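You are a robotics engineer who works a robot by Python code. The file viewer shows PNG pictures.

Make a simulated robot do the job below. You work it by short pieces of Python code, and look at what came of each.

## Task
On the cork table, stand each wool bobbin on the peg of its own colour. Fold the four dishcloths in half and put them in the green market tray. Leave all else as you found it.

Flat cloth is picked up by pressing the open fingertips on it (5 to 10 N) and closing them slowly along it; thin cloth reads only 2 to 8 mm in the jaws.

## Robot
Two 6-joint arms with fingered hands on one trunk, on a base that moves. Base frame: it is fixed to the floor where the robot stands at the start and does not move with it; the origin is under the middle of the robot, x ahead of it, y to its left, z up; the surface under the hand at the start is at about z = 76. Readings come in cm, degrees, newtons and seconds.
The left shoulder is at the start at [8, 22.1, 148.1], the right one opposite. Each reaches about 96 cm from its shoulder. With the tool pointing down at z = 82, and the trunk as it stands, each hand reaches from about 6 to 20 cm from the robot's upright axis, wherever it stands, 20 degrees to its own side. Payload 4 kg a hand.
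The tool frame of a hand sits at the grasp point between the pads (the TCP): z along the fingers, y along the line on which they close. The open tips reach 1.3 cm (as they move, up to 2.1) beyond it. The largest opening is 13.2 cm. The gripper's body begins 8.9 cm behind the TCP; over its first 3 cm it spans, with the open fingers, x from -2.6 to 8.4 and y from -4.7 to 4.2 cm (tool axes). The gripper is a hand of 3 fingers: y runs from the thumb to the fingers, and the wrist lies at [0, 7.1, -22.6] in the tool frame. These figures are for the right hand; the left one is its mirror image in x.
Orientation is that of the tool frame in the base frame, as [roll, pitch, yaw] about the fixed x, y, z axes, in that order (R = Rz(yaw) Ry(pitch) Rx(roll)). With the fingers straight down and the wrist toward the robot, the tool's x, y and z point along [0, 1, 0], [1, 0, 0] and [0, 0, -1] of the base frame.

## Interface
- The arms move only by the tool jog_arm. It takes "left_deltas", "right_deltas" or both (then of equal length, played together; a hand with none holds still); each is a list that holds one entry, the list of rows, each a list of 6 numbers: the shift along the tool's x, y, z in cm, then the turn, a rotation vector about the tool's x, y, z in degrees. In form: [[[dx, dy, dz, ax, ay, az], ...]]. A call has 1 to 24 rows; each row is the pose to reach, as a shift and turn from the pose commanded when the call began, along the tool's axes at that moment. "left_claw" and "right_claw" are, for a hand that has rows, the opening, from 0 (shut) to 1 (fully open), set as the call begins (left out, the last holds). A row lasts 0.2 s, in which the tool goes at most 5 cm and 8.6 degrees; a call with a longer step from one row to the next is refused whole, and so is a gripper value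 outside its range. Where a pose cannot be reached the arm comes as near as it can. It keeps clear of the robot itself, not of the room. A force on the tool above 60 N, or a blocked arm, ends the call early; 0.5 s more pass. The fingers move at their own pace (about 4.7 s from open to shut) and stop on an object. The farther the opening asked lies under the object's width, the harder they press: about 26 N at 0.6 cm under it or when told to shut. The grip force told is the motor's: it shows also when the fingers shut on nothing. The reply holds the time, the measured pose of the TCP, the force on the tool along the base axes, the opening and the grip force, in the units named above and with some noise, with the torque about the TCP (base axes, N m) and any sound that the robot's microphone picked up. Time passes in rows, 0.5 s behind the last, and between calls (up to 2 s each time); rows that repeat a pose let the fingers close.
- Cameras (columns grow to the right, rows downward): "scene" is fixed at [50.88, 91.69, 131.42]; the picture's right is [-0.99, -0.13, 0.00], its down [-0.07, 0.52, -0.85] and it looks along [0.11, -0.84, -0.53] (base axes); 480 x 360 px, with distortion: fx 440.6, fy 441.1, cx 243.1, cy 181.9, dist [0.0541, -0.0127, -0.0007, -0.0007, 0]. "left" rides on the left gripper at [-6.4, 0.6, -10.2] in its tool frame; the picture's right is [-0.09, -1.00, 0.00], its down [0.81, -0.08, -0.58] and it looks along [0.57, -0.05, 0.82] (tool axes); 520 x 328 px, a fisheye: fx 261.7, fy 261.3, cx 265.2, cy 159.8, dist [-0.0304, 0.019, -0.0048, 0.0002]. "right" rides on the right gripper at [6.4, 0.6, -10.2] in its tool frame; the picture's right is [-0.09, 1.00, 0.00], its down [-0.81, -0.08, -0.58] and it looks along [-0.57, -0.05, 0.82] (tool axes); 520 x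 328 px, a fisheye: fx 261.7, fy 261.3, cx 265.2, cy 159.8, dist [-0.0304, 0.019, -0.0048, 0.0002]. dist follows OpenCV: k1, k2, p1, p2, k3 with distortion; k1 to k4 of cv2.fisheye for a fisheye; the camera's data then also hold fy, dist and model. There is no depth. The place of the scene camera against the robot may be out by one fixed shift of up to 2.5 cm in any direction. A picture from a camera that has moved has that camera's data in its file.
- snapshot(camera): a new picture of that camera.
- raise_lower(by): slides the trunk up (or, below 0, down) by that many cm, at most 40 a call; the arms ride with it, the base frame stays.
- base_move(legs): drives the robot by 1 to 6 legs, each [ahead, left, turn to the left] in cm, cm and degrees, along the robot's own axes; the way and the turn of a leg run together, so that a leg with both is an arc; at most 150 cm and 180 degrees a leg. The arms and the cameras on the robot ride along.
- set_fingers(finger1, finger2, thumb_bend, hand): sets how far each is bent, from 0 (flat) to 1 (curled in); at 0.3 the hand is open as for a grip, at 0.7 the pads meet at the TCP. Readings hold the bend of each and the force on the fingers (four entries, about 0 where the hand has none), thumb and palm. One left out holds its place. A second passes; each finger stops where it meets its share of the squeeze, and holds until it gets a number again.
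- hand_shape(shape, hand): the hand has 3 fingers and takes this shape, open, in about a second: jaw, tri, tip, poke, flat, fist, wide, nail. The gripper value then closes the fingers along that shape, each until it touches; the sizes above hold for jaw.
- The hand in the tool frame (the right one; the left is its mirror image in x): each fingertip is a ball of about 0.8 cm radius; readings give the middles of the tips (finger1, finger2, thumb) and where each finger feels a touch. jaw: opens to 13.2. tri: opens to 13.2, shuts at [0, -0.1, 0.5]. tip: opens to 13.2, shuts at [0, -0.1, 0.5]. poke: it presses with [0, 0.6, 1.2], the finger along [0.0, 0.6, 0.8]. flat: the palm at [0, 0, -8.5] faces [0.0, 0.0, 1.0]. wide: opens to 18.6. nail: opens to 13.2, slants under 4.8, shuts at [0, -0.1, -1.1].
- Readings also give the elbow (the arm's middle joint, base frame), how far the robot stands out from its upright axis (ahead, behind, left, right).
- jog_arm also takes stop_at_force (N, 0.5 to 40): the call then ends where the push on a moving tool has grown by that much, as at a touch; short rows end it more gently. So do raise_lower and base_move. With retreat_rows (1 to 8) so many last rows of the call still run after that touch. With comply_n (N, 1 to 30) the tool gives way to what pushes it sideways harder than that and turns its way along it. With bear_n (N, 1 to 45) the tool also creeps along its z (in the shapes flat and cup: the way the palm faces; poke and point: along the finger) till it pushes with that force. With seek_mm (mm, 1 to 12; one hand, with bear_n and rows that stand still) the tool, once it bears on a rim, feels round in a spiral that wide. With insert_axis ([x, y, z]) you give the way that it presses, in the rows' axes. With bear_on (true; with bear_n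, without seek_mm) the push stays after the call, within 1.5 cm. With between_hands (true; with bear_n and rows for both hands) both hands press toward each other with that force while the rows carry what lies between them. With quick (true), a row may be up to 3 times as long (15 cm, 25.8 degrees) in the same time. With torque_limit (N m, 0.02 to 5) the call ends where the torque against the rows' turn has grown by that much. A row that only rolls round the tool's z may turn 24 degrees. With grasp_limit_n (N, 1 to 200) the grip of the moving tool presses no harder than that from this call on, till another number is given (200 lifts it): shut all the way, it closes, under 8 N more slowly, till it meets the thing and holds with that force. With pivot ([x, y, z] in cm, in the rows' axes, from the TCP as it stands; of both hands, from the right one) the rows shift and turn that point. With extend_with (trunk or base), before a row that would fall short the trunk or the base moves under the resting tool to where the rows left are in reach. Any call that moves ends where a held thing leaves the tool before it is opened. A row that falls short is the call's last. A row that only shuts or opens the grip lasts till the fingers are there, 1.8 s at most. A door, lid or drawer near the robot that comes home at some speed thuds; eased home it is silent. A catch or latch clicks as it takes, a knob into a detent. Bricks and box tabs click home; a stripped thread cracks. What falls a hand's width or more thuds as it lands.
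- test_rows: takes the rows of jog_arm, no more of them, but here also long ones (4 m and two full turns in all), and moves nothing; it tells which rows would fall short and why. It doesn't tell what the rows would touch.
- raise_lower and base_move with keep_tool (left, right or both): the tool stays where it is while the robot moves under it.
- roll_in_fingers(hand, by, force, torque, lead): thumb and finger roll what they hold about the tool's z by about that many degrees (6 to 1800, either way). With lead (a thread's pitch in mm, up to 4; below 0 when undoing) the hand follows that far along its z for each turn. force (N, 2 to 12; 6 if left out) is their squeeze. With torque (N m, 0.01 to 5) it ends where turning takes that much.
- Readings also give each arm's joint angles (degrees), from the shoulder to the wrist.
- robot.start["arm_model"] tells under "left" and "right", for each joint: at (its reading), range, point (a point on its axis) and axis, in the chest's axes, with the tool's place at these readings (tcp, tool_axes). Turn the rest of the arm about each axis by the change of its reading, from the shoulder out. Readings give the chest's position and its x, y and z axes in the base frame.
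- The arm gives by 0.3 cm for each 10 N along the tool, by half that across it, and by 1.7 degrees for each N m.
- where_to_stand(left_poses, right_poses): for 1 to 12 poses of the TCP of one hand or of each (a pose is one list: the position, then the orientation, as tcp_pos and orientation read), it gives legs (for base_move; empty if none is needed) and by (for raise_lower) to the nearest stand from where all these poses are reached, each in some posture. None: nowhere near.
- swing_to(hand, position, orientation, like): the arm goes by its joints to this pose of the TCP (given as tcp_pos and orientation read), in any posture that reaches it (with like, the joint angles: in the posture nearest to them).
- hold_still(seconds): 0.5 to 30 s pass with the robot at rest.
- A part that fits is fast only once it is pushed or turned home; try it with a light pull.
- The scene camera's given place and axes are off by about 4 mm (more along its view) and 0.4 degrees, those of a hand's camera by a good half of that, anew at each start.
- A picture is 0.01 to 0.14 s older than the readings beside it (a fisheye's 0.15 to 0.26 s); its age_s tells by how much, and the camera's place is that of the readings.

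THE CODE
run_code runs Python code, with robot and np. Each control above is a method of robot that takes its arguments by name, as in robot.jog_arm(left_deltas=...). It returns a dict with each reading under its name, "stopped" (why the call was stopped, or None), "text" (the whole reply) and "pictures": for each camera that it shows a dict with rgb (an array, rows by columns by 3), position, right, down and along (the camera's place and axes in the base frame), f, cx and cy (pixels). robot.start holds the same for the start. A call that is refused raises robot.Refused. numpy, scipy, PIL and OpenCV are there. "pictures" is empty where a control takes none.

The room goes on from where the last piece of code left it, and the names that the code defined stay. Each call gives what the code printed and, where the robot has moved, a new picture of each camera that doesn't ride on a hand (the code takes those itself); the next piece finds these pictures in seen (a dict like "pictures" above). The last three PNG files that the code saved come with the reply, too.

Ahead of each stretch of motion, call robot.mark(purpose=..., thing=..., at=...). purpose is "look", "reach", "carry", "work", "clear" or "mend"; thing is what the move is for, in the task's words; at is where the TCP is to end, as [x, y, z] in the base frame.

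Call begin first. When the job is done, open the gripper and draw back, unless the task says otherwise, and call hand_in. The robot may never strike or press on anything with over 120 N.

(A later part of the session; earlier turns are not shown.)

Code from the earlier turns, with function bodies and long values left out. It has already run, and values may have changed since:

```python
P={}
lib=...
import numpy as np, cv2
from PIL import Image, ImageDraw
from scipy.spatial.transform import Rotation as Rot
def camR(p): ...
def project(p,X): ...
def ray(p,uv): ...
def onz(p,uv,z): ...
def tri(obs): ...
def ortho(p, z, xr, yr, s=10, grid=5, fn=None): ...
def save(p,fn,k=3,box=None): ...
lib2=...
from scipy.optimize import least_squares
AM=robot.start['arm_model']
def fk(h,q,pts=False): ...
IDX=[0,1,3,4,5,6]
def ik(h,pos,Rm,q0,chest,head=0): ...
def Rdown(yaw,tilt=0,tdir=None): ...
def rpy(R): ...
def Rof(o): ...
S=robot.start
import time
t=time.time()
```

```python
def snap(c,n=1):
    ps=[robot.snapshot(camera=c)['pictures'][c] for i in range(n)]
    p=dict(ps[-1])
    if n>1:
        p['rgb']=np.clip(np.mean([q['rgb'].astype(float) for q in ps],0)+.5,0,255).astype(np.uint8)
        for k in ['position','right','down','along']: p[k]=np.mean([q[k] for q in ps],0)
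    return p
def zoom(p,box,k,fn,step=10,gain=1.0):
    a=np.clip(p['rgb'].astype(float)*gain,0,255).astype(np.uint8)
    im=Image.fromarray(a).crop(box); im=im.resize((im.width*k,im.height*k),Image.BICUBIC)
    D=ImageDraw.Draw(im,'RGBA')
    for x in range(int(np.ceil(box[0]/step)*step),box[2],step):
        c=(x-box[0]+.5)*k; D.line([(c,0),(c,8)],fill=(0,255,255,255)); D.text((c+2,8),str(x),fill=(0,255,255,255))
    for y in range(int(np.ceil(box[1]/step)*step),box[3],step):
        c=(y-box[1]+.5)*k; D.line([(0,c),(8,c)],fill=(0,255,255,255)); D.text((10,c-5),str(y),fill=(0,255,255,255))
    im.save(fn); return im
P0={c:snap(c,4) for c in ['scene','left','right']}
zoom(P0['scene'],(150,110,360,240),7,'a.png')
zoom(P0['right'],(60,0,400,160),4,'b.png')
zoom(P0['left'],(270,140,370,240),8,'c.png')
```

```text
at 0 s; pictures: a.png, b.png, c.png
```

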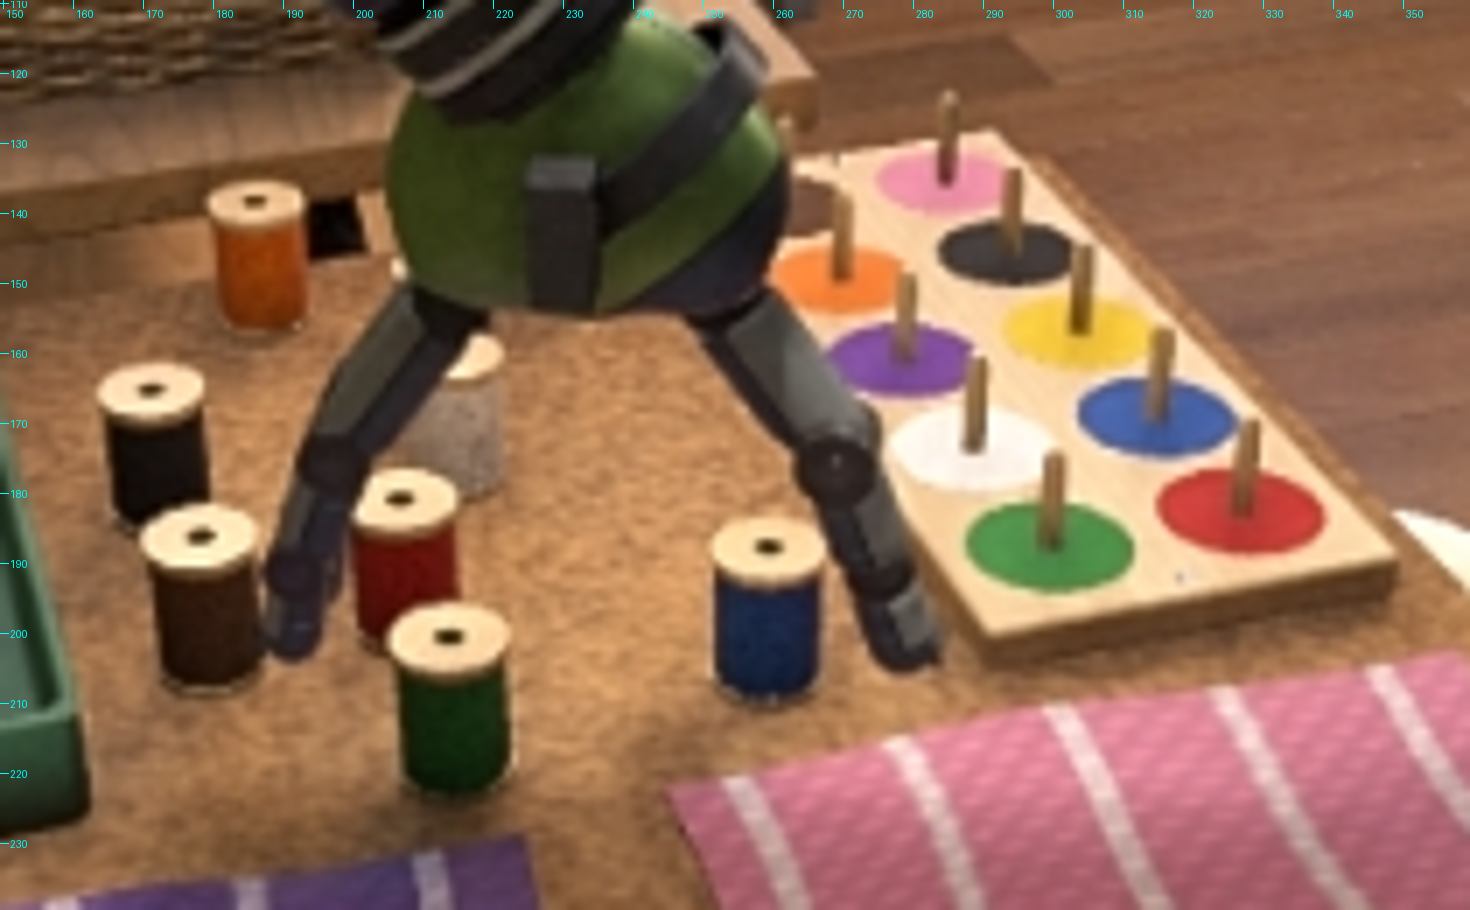

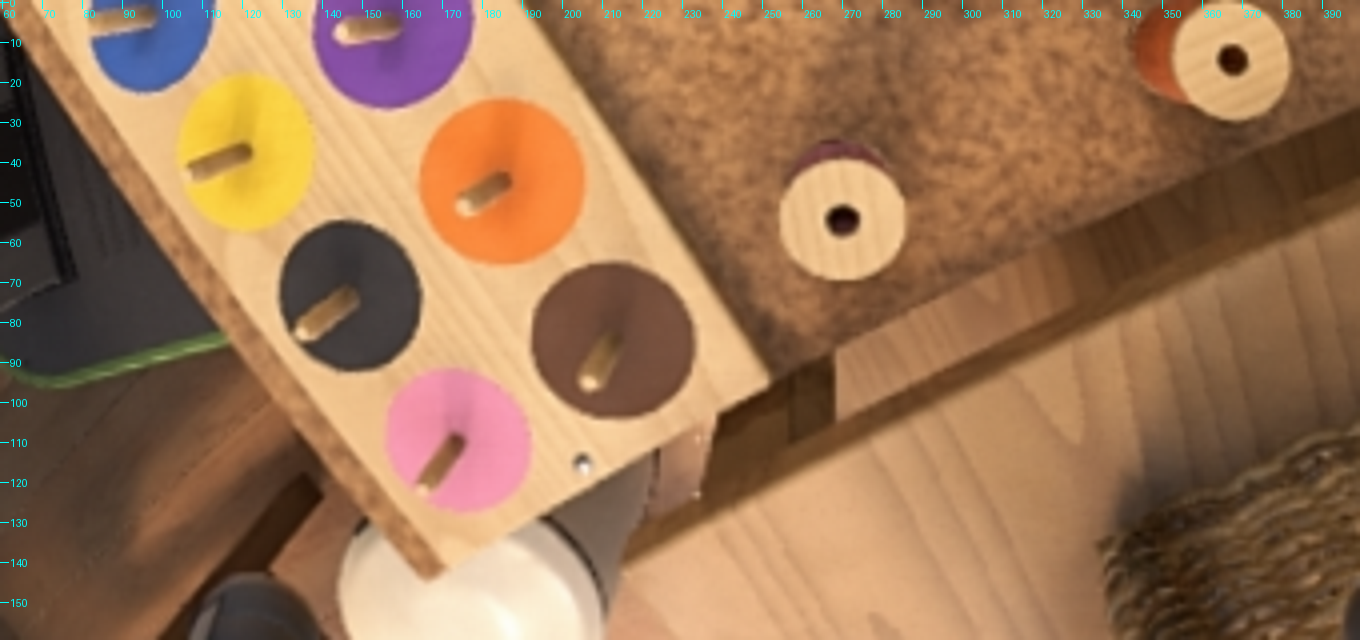

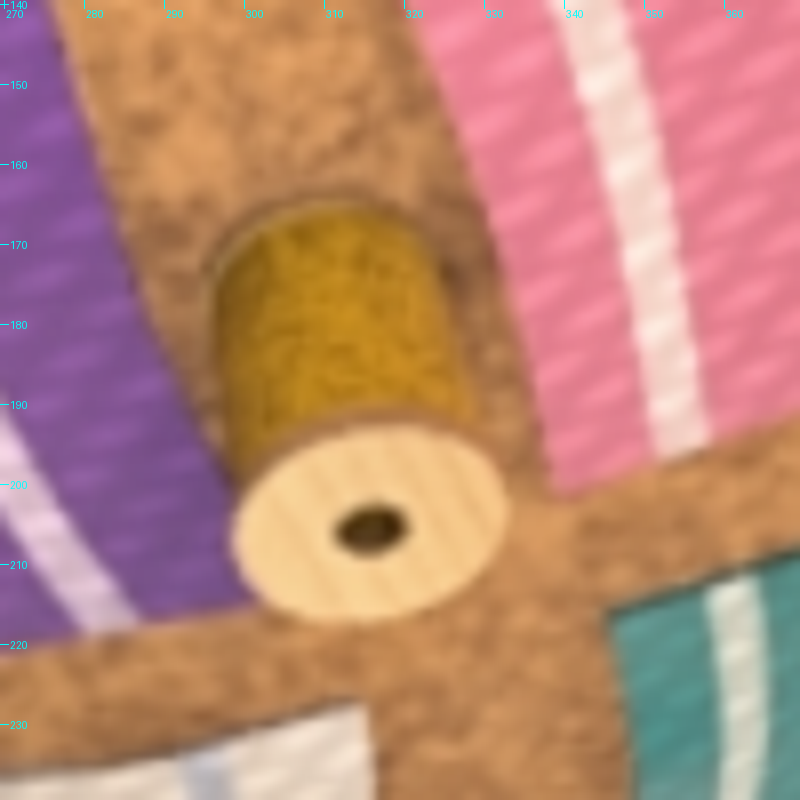

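```python
def adj(p,d):
    q=dict(p); q['position']=p['position']+d[:3]
    R=Rot.from_rotvec(np.radians(d[3:6])).as_matrix()
    for k in ['right','down','along']: q[k]=R@p[k]
    return q
C=[('bob',(185.9,138.4),'right',(367.75,14.5)),('brd',(269.4,149.4),'right',(185,44.75)),('brd',(293.8,145.6),'right',(147,73.5)),('brd',(284.5,135.4),'right',(174,109.5)),('brd',(303.6,156.8),'right',(120.75,37.75)),
('bob',(263.5,275.5),'left',(315.9,205.6)),('tab',(224.8,228.8),'left',(233.5,7.2)),('tab',(91.8,252.5),'left',(45.5,109.5)),('tab',(290.2,316.5),'left',(338.8,200.8)),('tab',(431.8,283.8),'left',(496.8,152.8)),('tab',(301.2,331.5),'left',(345.8,216.2)),('tab',(275.5,343.5),'left',(314.8,227.5)),
('peg',(285,122.7),'right',(165.3,121)),('peg',(294.3,133.8),'right',(135.5,82)),('peg',(304,144.7),'right',(108,42.5)),('peg',(269.8,137.3),'right',(175.5,51))]
K=['bob','brd','tab','peg']
def res(x):
    s=adj(P0['scene'],x[:6]); r=[]
    cams={'left':adj(P0['left'],x[10:16]),'right':adj(P0['right'],x[16:22])}
    for k,a,c,b in C:
        X=onz(cams[c],b,x[6+K.index(k)]); r+=list((project(s,X)-a)/0.7)
    r+=list((project(s,np.array([61.25-7.43,29.67,87.6]))-(278.5,200.9))/1.5)
    r+=list((project(s,np.array([68.7,30.85,87.45]))-(191.1,199.5))/1.5)
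    r+=list(x[:3]/1.5)+list(x[3:6]/0.3)+[(x[8]-76.2)/0.5]
    r+=list(x[10:13]/.15)+list(x[13:16]/.2)+list(x[16:19]/.15)+list(x[19:22]/.2)
    return np.array(r)
x0=np.zeros(22);x0[6:10]=[80.5,77.5,76.2,81]
s=least_squares(res,x0);print(np.round(s.x,2));print(np.round(s.fun,1))
print(np.round(np.sqrt(np.diag(np.linalg.inv(s.jac.T@s.jac))),2))
DS=s.x[:6].copy(); sc=adj(P0['scene'],DS)
zb,zd,zt,zp=s.x[6:10]
def z7(x,y): return (150+x/7-.5,110+y/7-.5)
B={'orange':z7(255,202),'black':z7(151,389),'brown':z7(201,537),'red':z7(400,499),'green':z7(449,637),'blue':z7(769,547),'white':z7(448,355),'purple':z7(440,266),'yellow':(263.5,275.5)}
BOB={k:onz(sc,v,zb) for k,v in B.items()}
BOB['pink']=onz(P0['right'],(270.2,54.5),zb)
G={'green':z7(1050,545),'red':z7(1241,510),'white':z7(972,448),'blue':z7(1157,417),'purple':z7(902,359),'yellow':z7(1079,331),'orange':z7(839,279),'black':z7(1010,253),'pink':z7(945,181)}
PEG={k:onz(sc,v,zd) for k,v in G.items()}
PEG['brown']=onz(P0['right'],(212.8,84.5),zd)
for k in BOB: print(k,np.round(BOB[k],1),np.round(PEG[k],2))
ortho(sc,76,(15,105),(-30,95),fn='a.png')
```

```text
[ 1.190e+00  9.400e-01 -4.400e-01  3.500e-01 -7.000e-02 -1.900e-01
  8.067e+01  7.764e+01  7.604e+01  8.116e+01 -4.000e-02 -3.000e-02
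  1.300e-01  2.900e-01 -1.600e-01  1.300e-01 -1.000e-02  0.000e+00
 -1.100e-01  1.000e-02  1.000e-02 -0.000e+00]
[-1.2 -0.1  0.1 -0.1 -0.4  0.1 -0.  -0.1  0.1  0.2  0.4 -0.2 -0.2  0.6
 -0.1  1.3 -0.9 -1.   0.7  1.9 -0.1 -0.  -0.  -1.7  0.5  1.1  0.3 -0.5
  0.  -0.5  0.6 -0.6 -0.3 -0.1  0.7  0.   0.8  0.6 -0.3  1.2 -0.2 -0.6
 -0.3 -0.3 -0.2  0.9  1.4 -0.8  0.6 -0.   0.  -0.8  0.1  0.  -0. ]
[0.32 0.54 0.49 0.22 0.18 0.18 0.18 0.23 0.21 0.22 0.12 0.14 0.12 0.18
 0.11 0.17 0.13 0.15 0.13 0.2  0.18 0.19]
orange [78.8 -5.4 80.7] [57.74 -7.72 77.64]
black [79.1  8.2 80.7] [ 51.56 -10.51  77.64]
brown [75.3 16.7 80.7] [ 60.32 -13.56  77.64]
red [69.8 13.9 80.7] [43.7   6.58 77.64]
green [66.9 21.  80.7] [49.79  9.4  77.64]
blue [58.3 15.2 80.7] [46.31  0.94 77.64]
white [69.9  4.9 80.7] [52.46  3.72 77.64]
purple [71.3 -1.3 80.7] [55.11 -2.04 77.64]
yellow [55.3 40.9 80.7] [48.97 -4.8  77.64]
pink [68.  -9.8 80.7] [ 54.23 -16.27  77.64]
at 0 s; pictures: a.png
```

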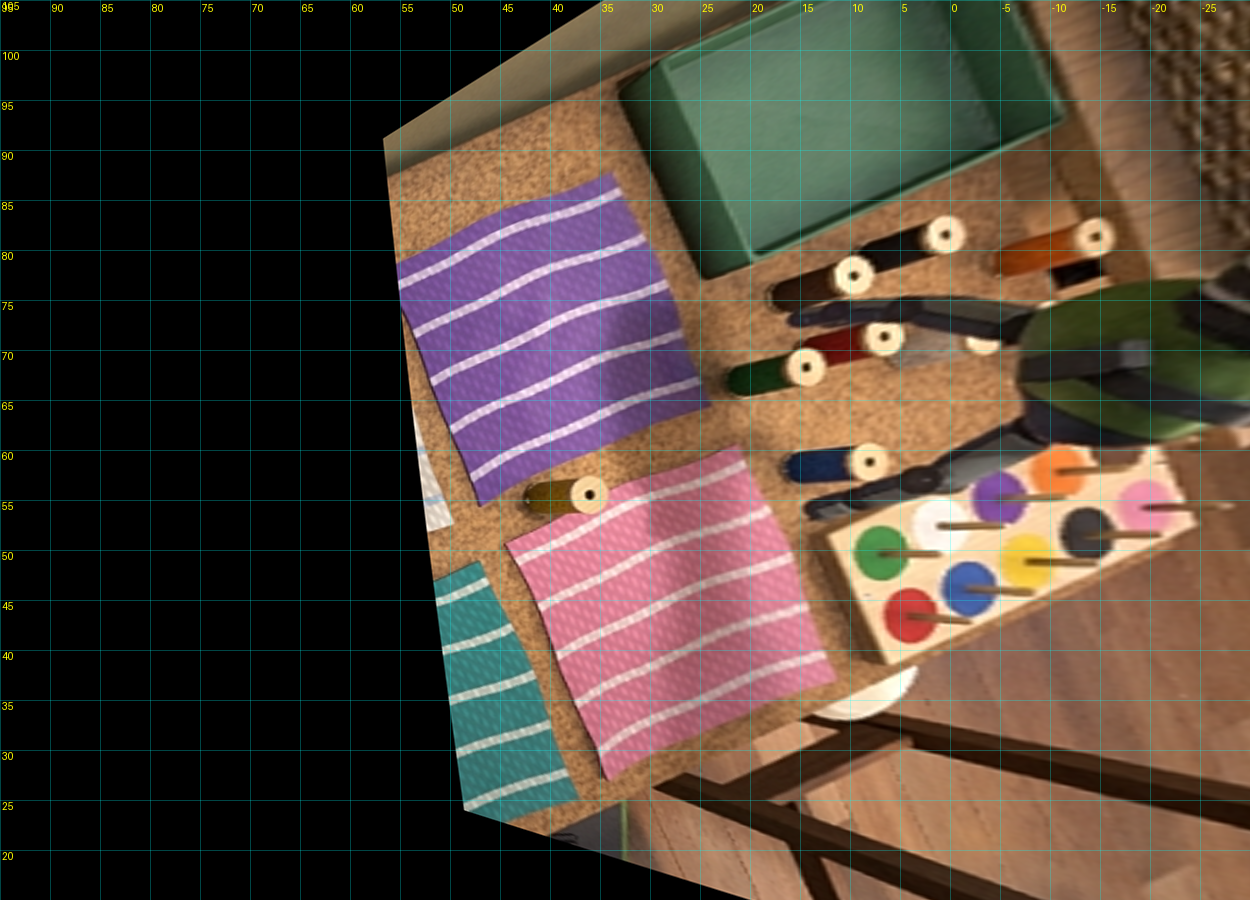

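```python
TH=24.5
cs,sn=np.cos(np.radians(TH)),np.sin(np.radians(TH))
def T2B(u,v,z=0): return np.array([u*cs-v*sn,u*sn+v*cs,z])
def B2T(p): return np.array([p[0]*cs+p[1]*sn,-p[0]*sn+p[1]*cs]+list(p[2:]))
def pose(p,R): return [float(a) for a in list(p)+list(rpy(R))]
def wts(L,Rr):
    kw={}
    if L: kw['left_poses']=L
    if Rr: kw['right_poses']=Rr
    r=robot.where_to_stand(**kw); print(r['text'] if isinstance(r,dict) and 'text' in r else r); return r
for u,v,tilt,yw in [(92,-23,0,90),(92,-23,20,90),(92,-23,0,-90),(81,8,0,90),(81,36,0,90),(51,8,0,90),(51,36,0,90),(98,8,0,90)]:
    print(u,v,tilt,yw)
    r=wts([pose(T2B(u,v+10,79),Rdown(yw+TH,tilt,TH))],[pose(T2B(u,v-10,79),Rdown(yw+TH,tilt,TH))])
print(r)
def orthoT(p,z,ur,vr,s=10,grid=5,fn=None):
    Rz=Rot.from_euler('z',-TH,degrees=True).as_matrix()
    q=dict(p)
    for k in ['position','right','down','along']: q[k]=Rz@p[k]
    return ortho(q,z,ur,vr,s,grid,fn)
orthoT(sc,76,(30,110),(-50,55),s=12,fn='a.png')
orthoT(sc,80.5,(70,110),(-50,5),s=20,fn='b.png')
orthoT(P0['left'],76,(30,110),(-50,55),s=12,fn='c.png')
```

```text
92 -23 0 90
legs: None
by: None
92 -23 20 90
legs: None
by: None
92 -23 0 -90
legs: [[30.0, 15.0, 0.0]]
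by: -30.0
81 8 0 90
legs: None
by: None
81 36 0 90
legs: None
by: None
51 8 0 90
legs: [[30.0, 15.0, 0.0], [0.0, 0.0, 15.0]]
by: 0.0
51 36 0 90
legs: [[30.0, 22.5, 0.0], [0.0, 0.0, 15.0]]
by: -10.0
98 8 0 90
legs: None
by: None
{'stopped': None, 'text': 'legs: None\nby: None', 'legs': None, 'by': None, 'pictures': {}}
at 0 s; pictures: scene, a.png, b.png, c.png
```

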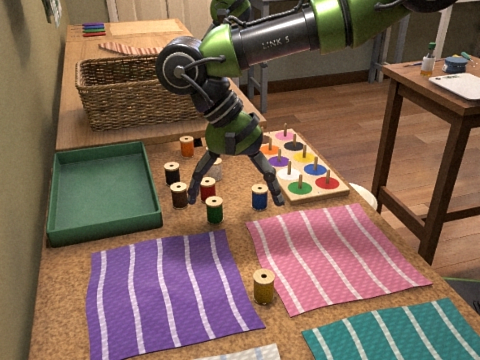

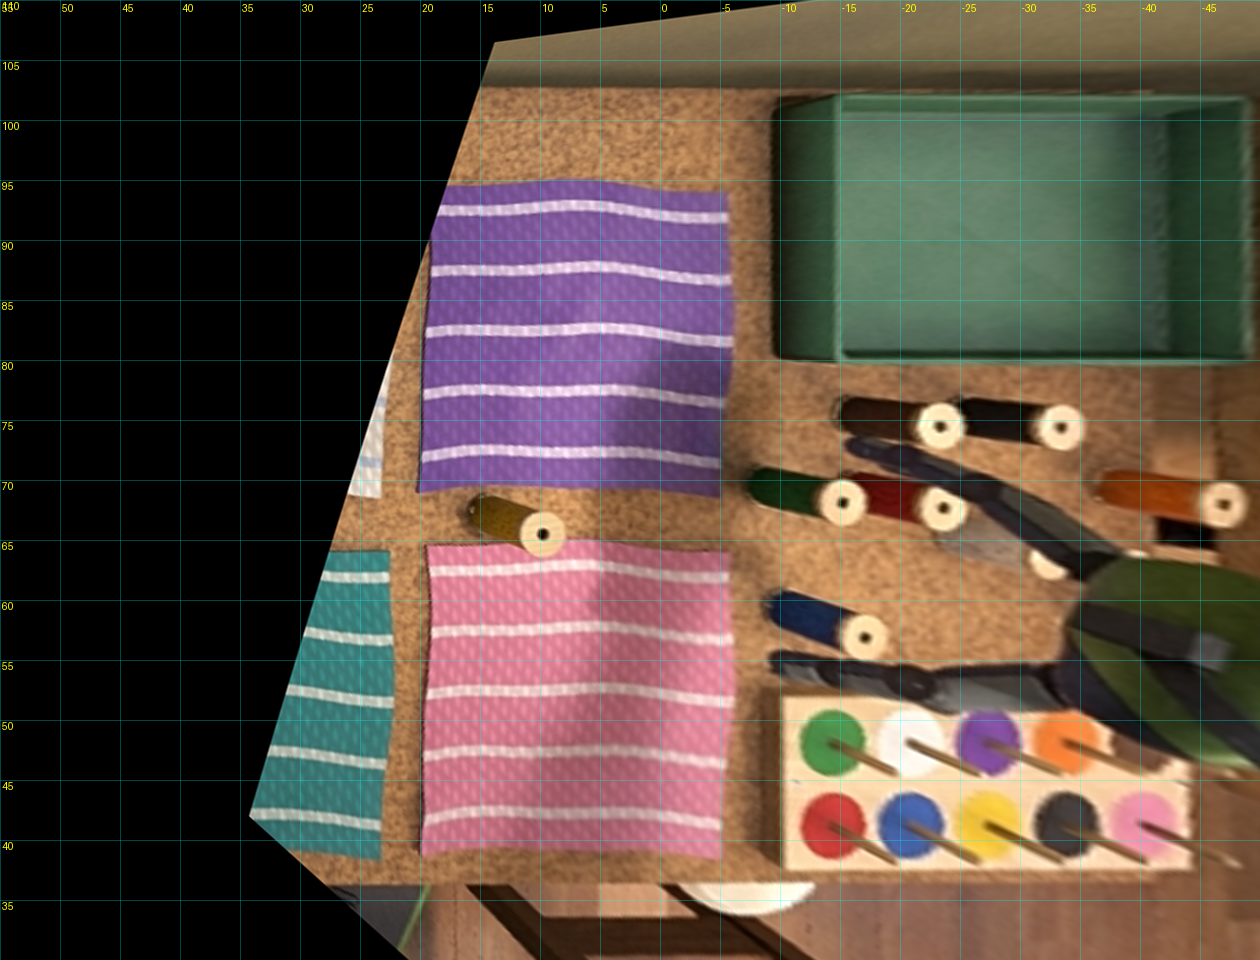

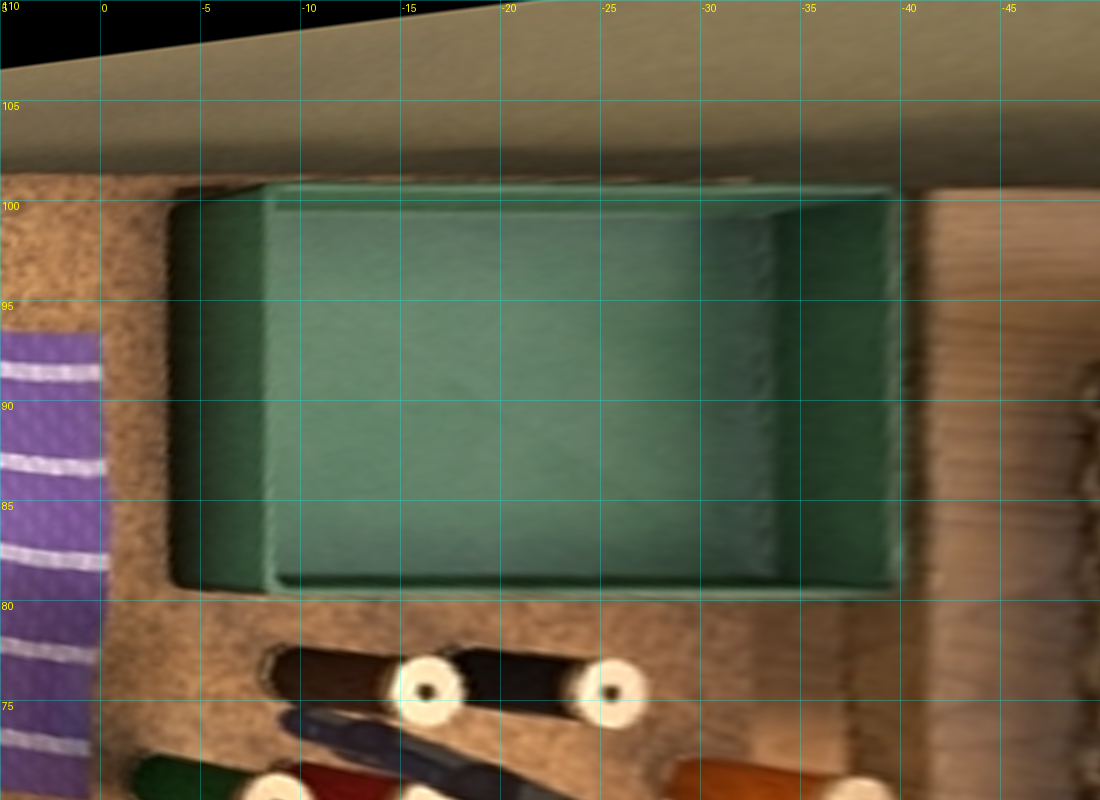

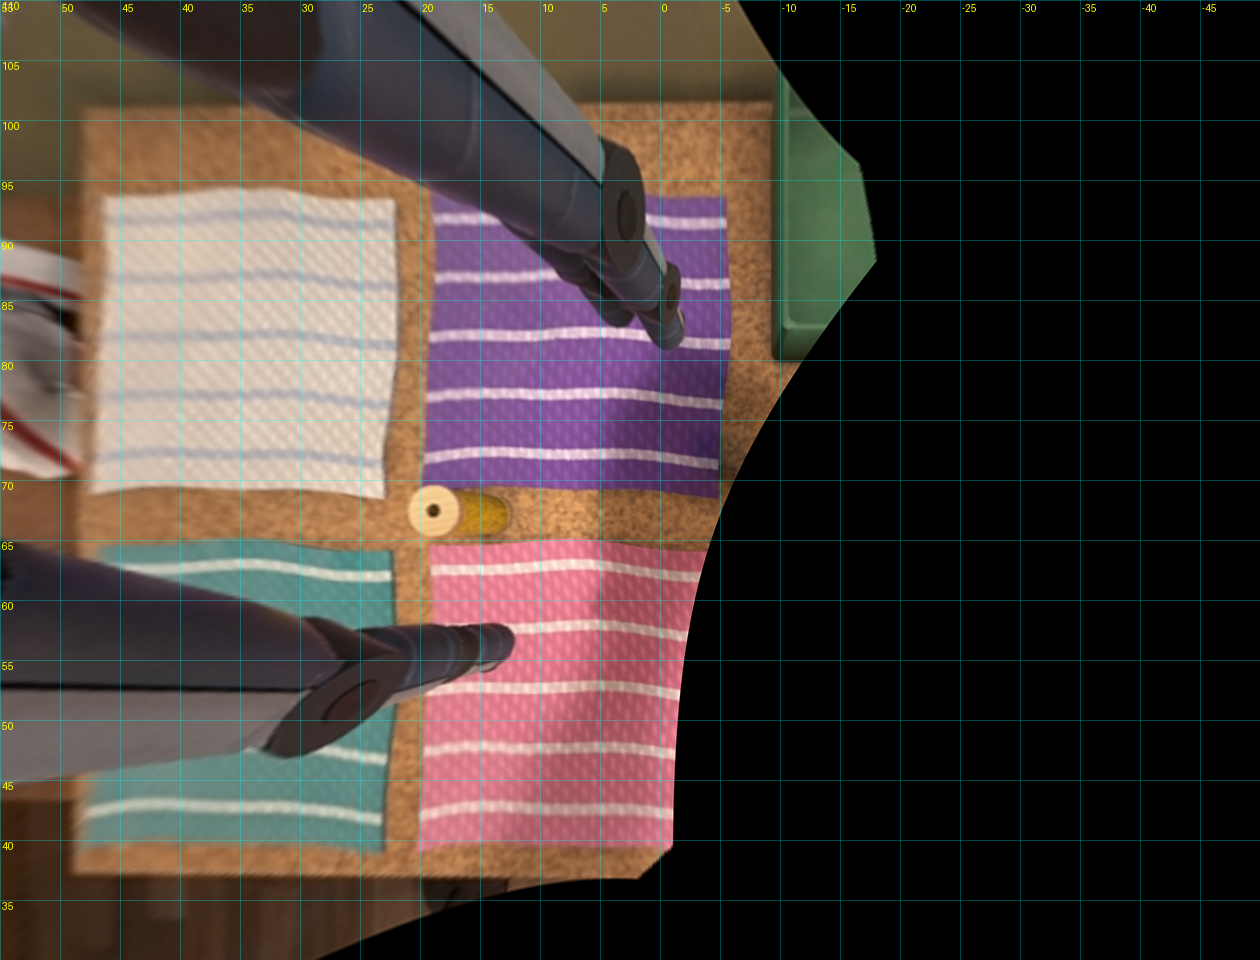

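```python
for p in [(50,-90,100),(20,-120,100),(100,-10,90),(110,-10,90),(120,-10,90),(130,-10,90),(100,40,79)]:
    print(p); wts(None,[pose(np.array(p),Rdown(-20))])
for u in [85,95,105,115,125]:
    print('u',u); r=wts(None,[pose(T2B(u,-10,79),Rdown(TH))])
```

```text
(50, -90, 100)
legs: [[45.0, -97.5, 0.0]]
by: 0.0
(20, -120, 100)
legs: [[0.0, -120.0, 0.0]]
by: 0.0
(100, -10, 90)
legs: [[30.0, 7.5, 0.0], [0.0, 0.0, 15.0]]
by: -20.0
(110, -10, 90)
legs: [[30.0, 7.5, 0.0], [0.0, 0.0, 30.0]]
by: -30.0
(120, -10, 90)
legs: None
by: None
(130, -10, 90)
legs: None
by: None
(100, 40, 79)
legs: [[30.0, 22.5, 0.0], [0.0, 0.0, 30.0]]
by: -40.0
u 85
legs: [[30.0, 15.0, 0.0]]
by: -30.0
u 95
legs: [[30.0, 22.5, 0.0], [0.0, 0.0, 15.0]]
by: -30.0
u 105
legs: [[30.0, 7.5, 0.0], [0.0, 0.0, 60.0]]
by: -30.0
u 115
legs: [[30.0, 7.5, 0.0], [0.0, 0.0, 60.0]]
by: -40.0
u 125
legs: None
by: None
at 0 s; pictures: scene
```

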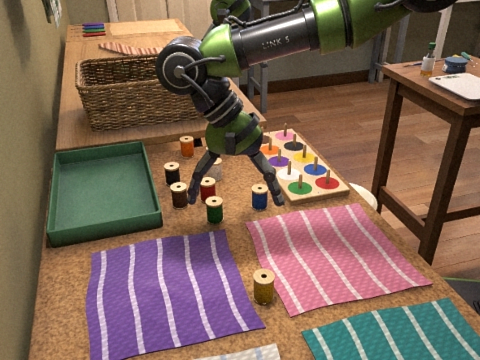

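```python
def wristof(h):
    p,R,pts=fk(h,AM[h]['at'],True); return R.T@(pts[5]-p)
print(wristof('left'),wristof('right'))
def ikall(h,pos,Rm,chest,head=0,lim=True):
    sols=[]
    for j5,j6,j7 in [(0,-60,-140),(0,-60,140),(0,-90,0),(120,40,0),(-120,40,0),(0,30,140),(0,30,-140)]:
        q,e=ik(h,pos,Rm,[0,40,0,60,j5,j6,j7],chest,head)
        if e<0.05 and not any(np.abs(q-s).max()<2 for s in sols): sols.append(q)
    return sols
def scan(h,u,v,z,tilt,base,cz,head=0):
    out=[]
    for yaw in range(230,311,10):
        s=ikall(h,[u,v,z],Rdown(yaw,tilt,0),np.array([base[0]+.6,base[1],cz]),head)
        s=[q for q in s if q[5]<0]
        out.append('%d:'%(yaw-270)+(' '.join('(%d,%d,%d)'%(q[4],q[5],q[6]) for q in s) if s else '--'))
    print(h,u,v,z,tilt,base,cz,' '.join(out))
for h,dv in [('left',10),('right',-10)]:
    scan(h,98,-25+dv,89,15,(22,-5),128)
    scan(h,84.5,-25+dv,78,25,(22,-5),128)
    scan(h,52,7+dv,78,0,(8,0),128)
    scan(h,82,7+dv,78,0,(22,-5),128)
    scan(h,82,35+dv,78,0,(22,15),128)
    scan(h,52,35+dv,78,0,(8,15),128)
```

```text
[-6.50937293e-03  7.07160455e+00 -2.25584079e+01] [ 5.81165673e-03  7.07004610e+00 -2.25666017e+01]
left 98 -15 89 15 (22, -5) 128 -40:(5,-53,160) -30:-- -20:(-12,-51,-171) -10:(-21,-53,-157) 0:(-29,-55,-143) 10:(-36,-59,-131) 20:(-41,-63,-119) 30:(-45,-68,-108) 40:(-47,-73,-98)
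left 84.5 -15 78 25 (22, -5) 128 -40:(-8,-40,171) -30:(-20,-40,-171) -20:(-31,-42,-154) -10:(-40,-46,-139) 0:(-47,-51,-126) 10:(-52,-57,-114) 20:(-55,-63,-104) 30:(-57,-70,-95) 40:(-57,-76,-87)
left 52 17 78 0 (8, 0) 128 -40:(24,-81,144) -30:(17,-77,154) -20:(9,-74,165) -10:-- 0:(-6,-73,-170) 10:(-14,-75,-159) 20:(-21,-79,-148) 30:(-27,-84,-138) 40:(-32,-89,-129)
left 82 17 78 0 (22, -5) 128 -40:(27,-80,136) -30:(21,-76,146) -20:(15,-73,157) -10:(7,-71,168) 0:-- 10:(-7,-71,-168) 20:(-15,-73,-157) 30:(-21,-76,-146) 40:(-27,-80,-136)
left 82 45 78 0 (22, 15) 128 -40:(31,-83,128) -30:(27,-79,137) -20:(21,-75,147) -10:(14,-72,158) 0:(6,-70,169) 10:-- 20:(-8,-70,-167) 30:(-16,-73,-155) 40:(-22,-76,-145)
left 52 45 78 0 (8, 15) 128 -40:(34,-91,125) -30:(30,-86,134) -20:(24,-81,143) -10:(17,-77,154) 0:(10,-74,165) 10:-- 20:(-6,-73,-171) 30:(-14,-75,-159) 40:(-21,-79,-148)
right 98 -35 89 15 (22, -5) 128 -40:(-23,-66,-139) -30:(-17,-63,-151) -20:(-9,-60,-163) -10:-- 0:(7,-59,171) 10:(15,-61,158) 20:(23,-64,147) 30:(29,-68,136) 40:(34,-72,125)
right 84.5 -35 78 25 (22, -5) 128 -40:(-27,-49,-131) -30:(-19,-44,-145) -20:(-8,-41,-161) -10:-- 0:(16,-40,162) 10:(26,-44,146) 20:(35,-49,132) 30:(40,-55,120) 40:(44,-62,110)
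right 52 -3 78 0 (8, 0) 128 -40:(-39,-99,-113) -30:(-36,-94,-121) -20:(-32,-88,-130) -10:(-27,-83,-139) 0:(-21,-79,-148) 10:(-14,-76,-159) 20:(-6,-74,-170) 30:-- 40:(9,-74,166)
right 82 -3 78 0 (22, -5) 128 -40:(-37,-88,-112) -30:(-34,-83,-121) -20:(-30,-78,-130) -10:(-25,-74,-140) 0:(-18,-71,-151) 10:(-11,-68,-162) 20:-- 30:-- 40:(11,-68,162)
right 82 25 78 0 (22, 15) 128 -40:(-38,-88,-103) -30:(-36,-83,-112) -20:(-33,-78,-122) -10:(-28,-74,-132) 0:(-23,-70,-142) 10:(-16,-66,-153) 20:(-9,-64,-165) 30:-- 40:(6,-64,170)
right 52 25 78 0 (8, 15) 128 -40:(-41,-104,-102) -30:(-39,-98,-109) -20:(-37,-93,-118) -10:(-33,-87,-126) 0:(-28,-83,-135) 10:(-23,-78,-145) 20:(-16,-75,-155) 30:(-9,-73,-166) 40:--
at 0 s; pictures: none, as the robot has not moved
```

```python
lib3 = r'''
from scipy.spatial.transform import Slerp
from scipy.ndimage import gaussian_filter1d
RT=Rot.from_euler('z',TH,degrees=True).as_matrix()
def tb(p): return RT@np.asarray(p,float)
def bt(p): return RT.T@np.asarray(p,float)
def RD(yaw,tilt=0): return RT@Rdown(yaw,tilt,0)
ST={}
def upd(r):
    for k,v in r.items():
        if k not in('pictures',): ST[k]=v
    return r
def cur(h): return np.array(ST[h+'_tcp_pos'],float),Rof(ST[h+'_orientation'])
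def show(r=None,hs=('left','right')):
    if r is not None:
        if r.get('stopped'): print('STOPPED:',r['stopped'])
        t=r.get('text','')
        for l in t.split('\n'):
            if not any(l.startswith(x) for x in ('left_','right_','clock','trunk','robot x','stands','chest')) and l.strip(): print('  >',l)
    for h in hs:
        p,R=cur(h)
        print(h,'T',np.round(bt(p),2),'rpy',np.round(rpy(RT.T@R),1),'w',ST[h+'_width'],'gf',ST[h+'_finger_force'],'F',ST[h+'_wrist_force'],'q',ST[h+'_joint angles'])
    print('t',ST['clock'],'chest',np.round(bt(ST['chest position']),1),'base',ST['robot x, y, heading'])
def dense(p0,R0,wps,round_cm=2.0):
    # wps: list of (pos base, R or None); dense samples of the polyline with the corners rounded
    P=[np.array(p0,float)];Rs=[R0]
    for p,R in wps:
        P.append(np.array(p,float));Rs.append(Rs[-1] if R is None else R)
    return np.array(P),Rs
def plan(paths,vmax=4.0,wmax=7.0,n=None,sm=0.7,ease=True):
    # paths: {hand:[(pos,R),...]}, same number of waypoints per hand; returns {hand:[(pos,R)...]} rows
    D={h:dense(*cur(h),w) for h,w in paths.items()}
    m=len(next(iter(paths.values())))
    cost=np.zeros(m)
    for h,(P,Rs) in D.items():
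        for i in range(m):
            a=np.degrees(Rot.from_matrix(Rs[i].T@Rs[i+1]).magnitude())
            cost[i]=max(cost[i],np.linalg.norm(P[i+1]-P[i])/vmax,a/wmax,1e-3)
    cum=np.r_[0,np.cumsum(cost)];L=cum[-1]
    if n is None: n=max(1,int(np.ceil(L+(1.5 if ease and L>1 else 0))))
    t=np.arange(1,n+1)/n
    if ease and n>2:
        v=np.ones(n);v[0]=0.55;v[-1]=0.3
        if n>4: v[-2]=0.7
        t=np.cumsum(v)/v.sum()
    s=t*L;out={}
    g=np.linspace(0,L,400);dg=g[1]-g[0]
    for h,(P,Rs) in D.items():
        X=np.stack([np.interp(g,cum,P[:,k]) for k in range(3)],1)
        if sm>0 and m>1:
            pad=min(399,int(4*sm/dg)+1)
            Xp=np.r_[2*X[0]-X[pad:0:-1],X,2*X[-1]-X[-2:-pad-2:-1]]
            X=gaussian_filter1d(Xp,sm/dg,axis=0,mode='nearest')[pad:pad+400]
        sl=Slerp(cum,Rot.from_matrix(np.array(Rs)))
        out[h]=[(np.array([np.interp(x,g,X[:,k]) for k in range(3)]),sl(min(x,L)).as_matrix()) for x in s]
        out[h][-1]=(P[-1],Rs[-1])
    return out
def rel(h,rows):
    p0,R0=cur(h)
    return [[float(x) for x in np.r_[R0.T@(p-p0),np.degrees(Rot.from_matrix(R0.T@R).as_rotvec())]] for p,R in rows]
def kwrows(pl): return {h+'_deltas':[rel(h,r)] for h,r in pl.items()}
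def test(pl):
    r=robot.test_rows(**kwrows(pl)); print('test:',r['text'][:900]); return r
def run(pl,quiet=False,**kw):
    r=upd(robot.jog_arm(**kwrows(pl),**kw))
    if not quiet or r.get('stopped'): show(r,tuple(pl))
    return r
def hold(hs,n=1,quiet=False,**kw):
    r=upd(robot.jog_arm(**{h+'_deltas':[[[0.]*6]*n] for h in hs},**kw))
    if not quiet or r.get('stopped'): show(r,tuple(hs))
    return r
def mark(purpose,thing,at): robot.mark(purpose=purpose,thing=thing,at=[float(x) for x in at])
def simq(pl,dz=0):
    ch=np.array(ST['chest position'])+[0,0,dz];hd=ST['robot x, y, heading'][2]
    for h,rows in pl.items():
        q=np.array(ST[h+'_joint angles'])
        for p,R in rows:
            q,e=ik(h,p,R,q,ch,hd); print(h[0],np.round(bt(p),1),np.round(q[IDX]).astype(int),round(e,2))
def leg(u,v,hd=TH):
    x,y,a=ST['robot x, y, heading'];t=np.radians(hd-a);a=np.radians(a)
    d=np.array([[np.cos(a),np.sin(a)],[-np.sin(a),np.cos(a)]])@(tb([u,v,0])[:2]-[x,y])
    if abs(t)>1e-4:
        d=np.linalg.solve(np.array([[np.sin(t),-(1-np.cos(t))],[1-np.cos(t),np.sin(t)]])/t,d)
    return [float(d[0]),float(d[1]),float(np.degrees(t))]
'''
open('lib3.py','w').write(lib3); exec(lib3)
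upd(robot.start); show()
# basket rim: left long side, seen in both cameras
for z in [88,90,92,94,96]:
    print(z,np.round(bt(onz(sc,(240/3,258/3),z)),1),np.round(bt(onz(sc,(465/3,243/3),z)),1),np.round(bt(onz(P0['right'],(1045/3,610/3),z)),1),np.round(bt(onz(P0['right'],(1500/3,350/3),z)),1))
for z in [79,80,81,82]:
    print(z,np.round(bt(onz(sc,(798/3,362/3),z)),1),np.round(bt(onz(P0['right'],(650/3,430/3),z)),1))
for k in BOB: print(k,np.round(bt(BOB[k]),1),np.round(bt(PEG[k]),2))
print(leg(8,0))
for k in BOB:
    for nm,p in [('bob',bt(BOB[k])*[1,1,0]+[0,0,80]),('bobup',bt(BOB[k])*[1,1,0]+[0,0,88]),('peg',bt(PEG[k])*[1,1,0]+[0,0,88])]:
        q,e=ik('right',p,Rdown(225),[0,30,0,80,-30,-80,-130],np.array([8.6,0,136]),0)
        print(k,nm,np.round(q[IDX]).astype(int),round(e,2),end=' | ')
    print()
```

```text
left T [68.04  1.6  87.98] rpy [-1.798e+02  1.000e-01  6.540e+01] w 13.19 gf 0.2 F [0.0, 0.0, 0.0] q [7.2, 42.9, 0.0, 32.3, -5.1, -114.9, -7.7]
right T [ 57.24 -37.23  99.15] rpy [-179.9    0.    65.5] w 13.19 gf 0.0 F [0.0, 0.0, 0.0] q [-10.2, 62.3, 0.0, 13.7, 7.2, -115.2, 10.9]
t 0.0 chest [  0.6  -0.2 148. ] base [0.02, 0.31, -0.1]
88 [ 93.3 -63.2  88. ] [ 73.1 -61.4  88. ] [ 58.3 -55.   88. ] [ 81.4 -53.3  88. ]
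90 [ 93.  -57.4  90. ] [ 73.7 -55.6  90. ] [ 58.5 -52.8  90. ] [ 79.4 -51.3  90. ]
92 [ 92.6 -51.5  92. ] [ 74.3 -49.8  92. ] [ 58.7 -50.6  92. ] [ 77.4 -49.3  92. ]
94 [ 92.3 -45.6  94. ] [ 74.9 -44.1  94. ] [ 58.9 -48.4  94. ] [ 75.5 -47.2  94. ]
96 [ 91.9 -39.8  96. ] [ 75.5 -38.3  96. ] [ 59.1 -46.3  96. ] [ 73.5 -45.2  96. ]
79 [ 45.2 -45.   79. ] [ 45.3 -44.4  79. ]
80 [ 46. -43.  80.] [ 45.8 -44.   80. ]
81 [ 46.7 -40.9  81. ] [ 46.3 -43.5  81. ]
82 [ 47.5 -38.8  82. ] [ 46.8 -43.1  82. ]
orange [ 69.5 -37.6  80.7] [ 49.34 -30.97  77.64]
black [ 75.4 -25.3  80.7] [ 42.56 -30.95  77.64]
brown [ 75.4 -16.   80.7] [ 49.27 -37.36  77.64]
red [ 69.2 -16.3  80.7] [ 42.5  -12.14  77.64]
green [69.6 -8.6 80.7] [ 49.2  -12.09  77.64]
blue [ 59.3 -10.3  80.7] [ 42.53 -18.35  77.64]
white [ 65.6 -24.6  80.7] [ 49.28 -18.37  77.64]
purple [ 64.3 -30.8  80.7] [ 49.3  -24.71  77.64]
yellow [67.2 14.3 80.7] [ 42.57 -24.67  77.64]
pink [ 57.8 -37.1  80.7] [ 42.6  -37.29  77.64]
[7.791010037854492, 1.4163243042132818, 24.6]
orange bob [  12   18   80  -23  -65 -144] 0.0 | orange bobup [  12   20   91  -21  -76 -149] 0.0 | orange peg [   8  -12  128  -23  -84 -147] 0.0 | 
black bob [  -2   26   67  -31  -67 -128] 0.0 | black bobup [  -2   27   79  -29  -78 -134] 0.0 | black peg [  10  -23  137  -22  -81 -148] 0.0 | 
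brown bob [ -12   28   64  -34  -71 -118] 0.0 | brown bobup [ -12   29   76  -33  -82 -126] 0.0 | brown peg [  20   -9  126  -16  -80 -158] 0.0 | 
red bob [ -13   18   80  -34  -77 -121] 0.0 | red bobup [ -13   19   91  -33  -87 -128] 0.0 | red peg [ -35  -15  131  -41 -104 -114] 0.0 | 
green bob [ -21   22   74  -37  -80 -113] 0.0 | green bobup [ -21   23   85  -36  -90 -120] 0.0 | green peg [ -28   -6  123  -39 -101 -120] 0.0 | 
blue bob [ -24    6   96  -37  -86 -114] 0.0 | blue bobup [ -24    8  107  -37  -97 -122] 0.0 | blue peg [ -22  -20  135  -37  -96 -123] 0.0 | 
white bob [  -3   10   91  -30  -74 -130] 0.0 | white bobup [  -3   12  101  -29  -85 -137] 0.0 | white peg [ -17  -10  127  -35  -95 -128] 0.0 | 
purple bob [   5    8   93  -26  -71 -138] 0.0 | purple bobup [   5   11  104  -25  -82 -144] 0.0 | purple peg [  -5  -12  128  -30  -89 -137] 0.0 | 
yellow bob [-42  44  36 -40 -81 -86] 0.0 | yellow bobup [-42  41  55 -40 -93 -97] 0.0 | yellow peg [  -7  -23  137  -30  -87 -134] 0.0 | 
pink bob [  15    0  103  -20  -68 -149] 0.0 | pink bobup [  15    3  113  -19  -81 -153] 0.0 | pink peg [  25  -19  134  -13  -77 -162] 0.0 |
at 0 s; pictures: none, as the robot has not moved
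```

```python
mark('reach','green wool bobbin',BOB['green']+[0,0,-0.5])
r=upd(robot.base_move(legs=[leg(6,0)])); show(r)
P1={c:snap(c,3) for c in ['scene','left','right']}
save(P1['scene'],'a.png');save(P1['right'],'b.png');save(P1['left'],'c.png')
```

```text
left T [66.99 29.86 87.94] rpy [-1.797e+02  1.000e-01  9.020e+01] w 13.19 gf 0.1 F [-0.4, 0.0, -0.1] q [7.2, 43.0, 0.0, 32.2, -5.1, -114.9, -7.8]
right T [73.48 -9.98 99.1 ] rpy [-1.798e+02  1.000e-01  9.030e+01] w 13.19 gf 0.0 F [0.0, 0.2, 0.0] q [-10.2, 62.4, 0.0, 13.4, 7.2, -115.1, 10.9]
t 2.2 chest [ 6.50e+00 -1.00e-01  1.48e+02] base [5.65, 2.39, 24.8]
at 2 s; pictures: scene, a.png, b.png, c.png
```

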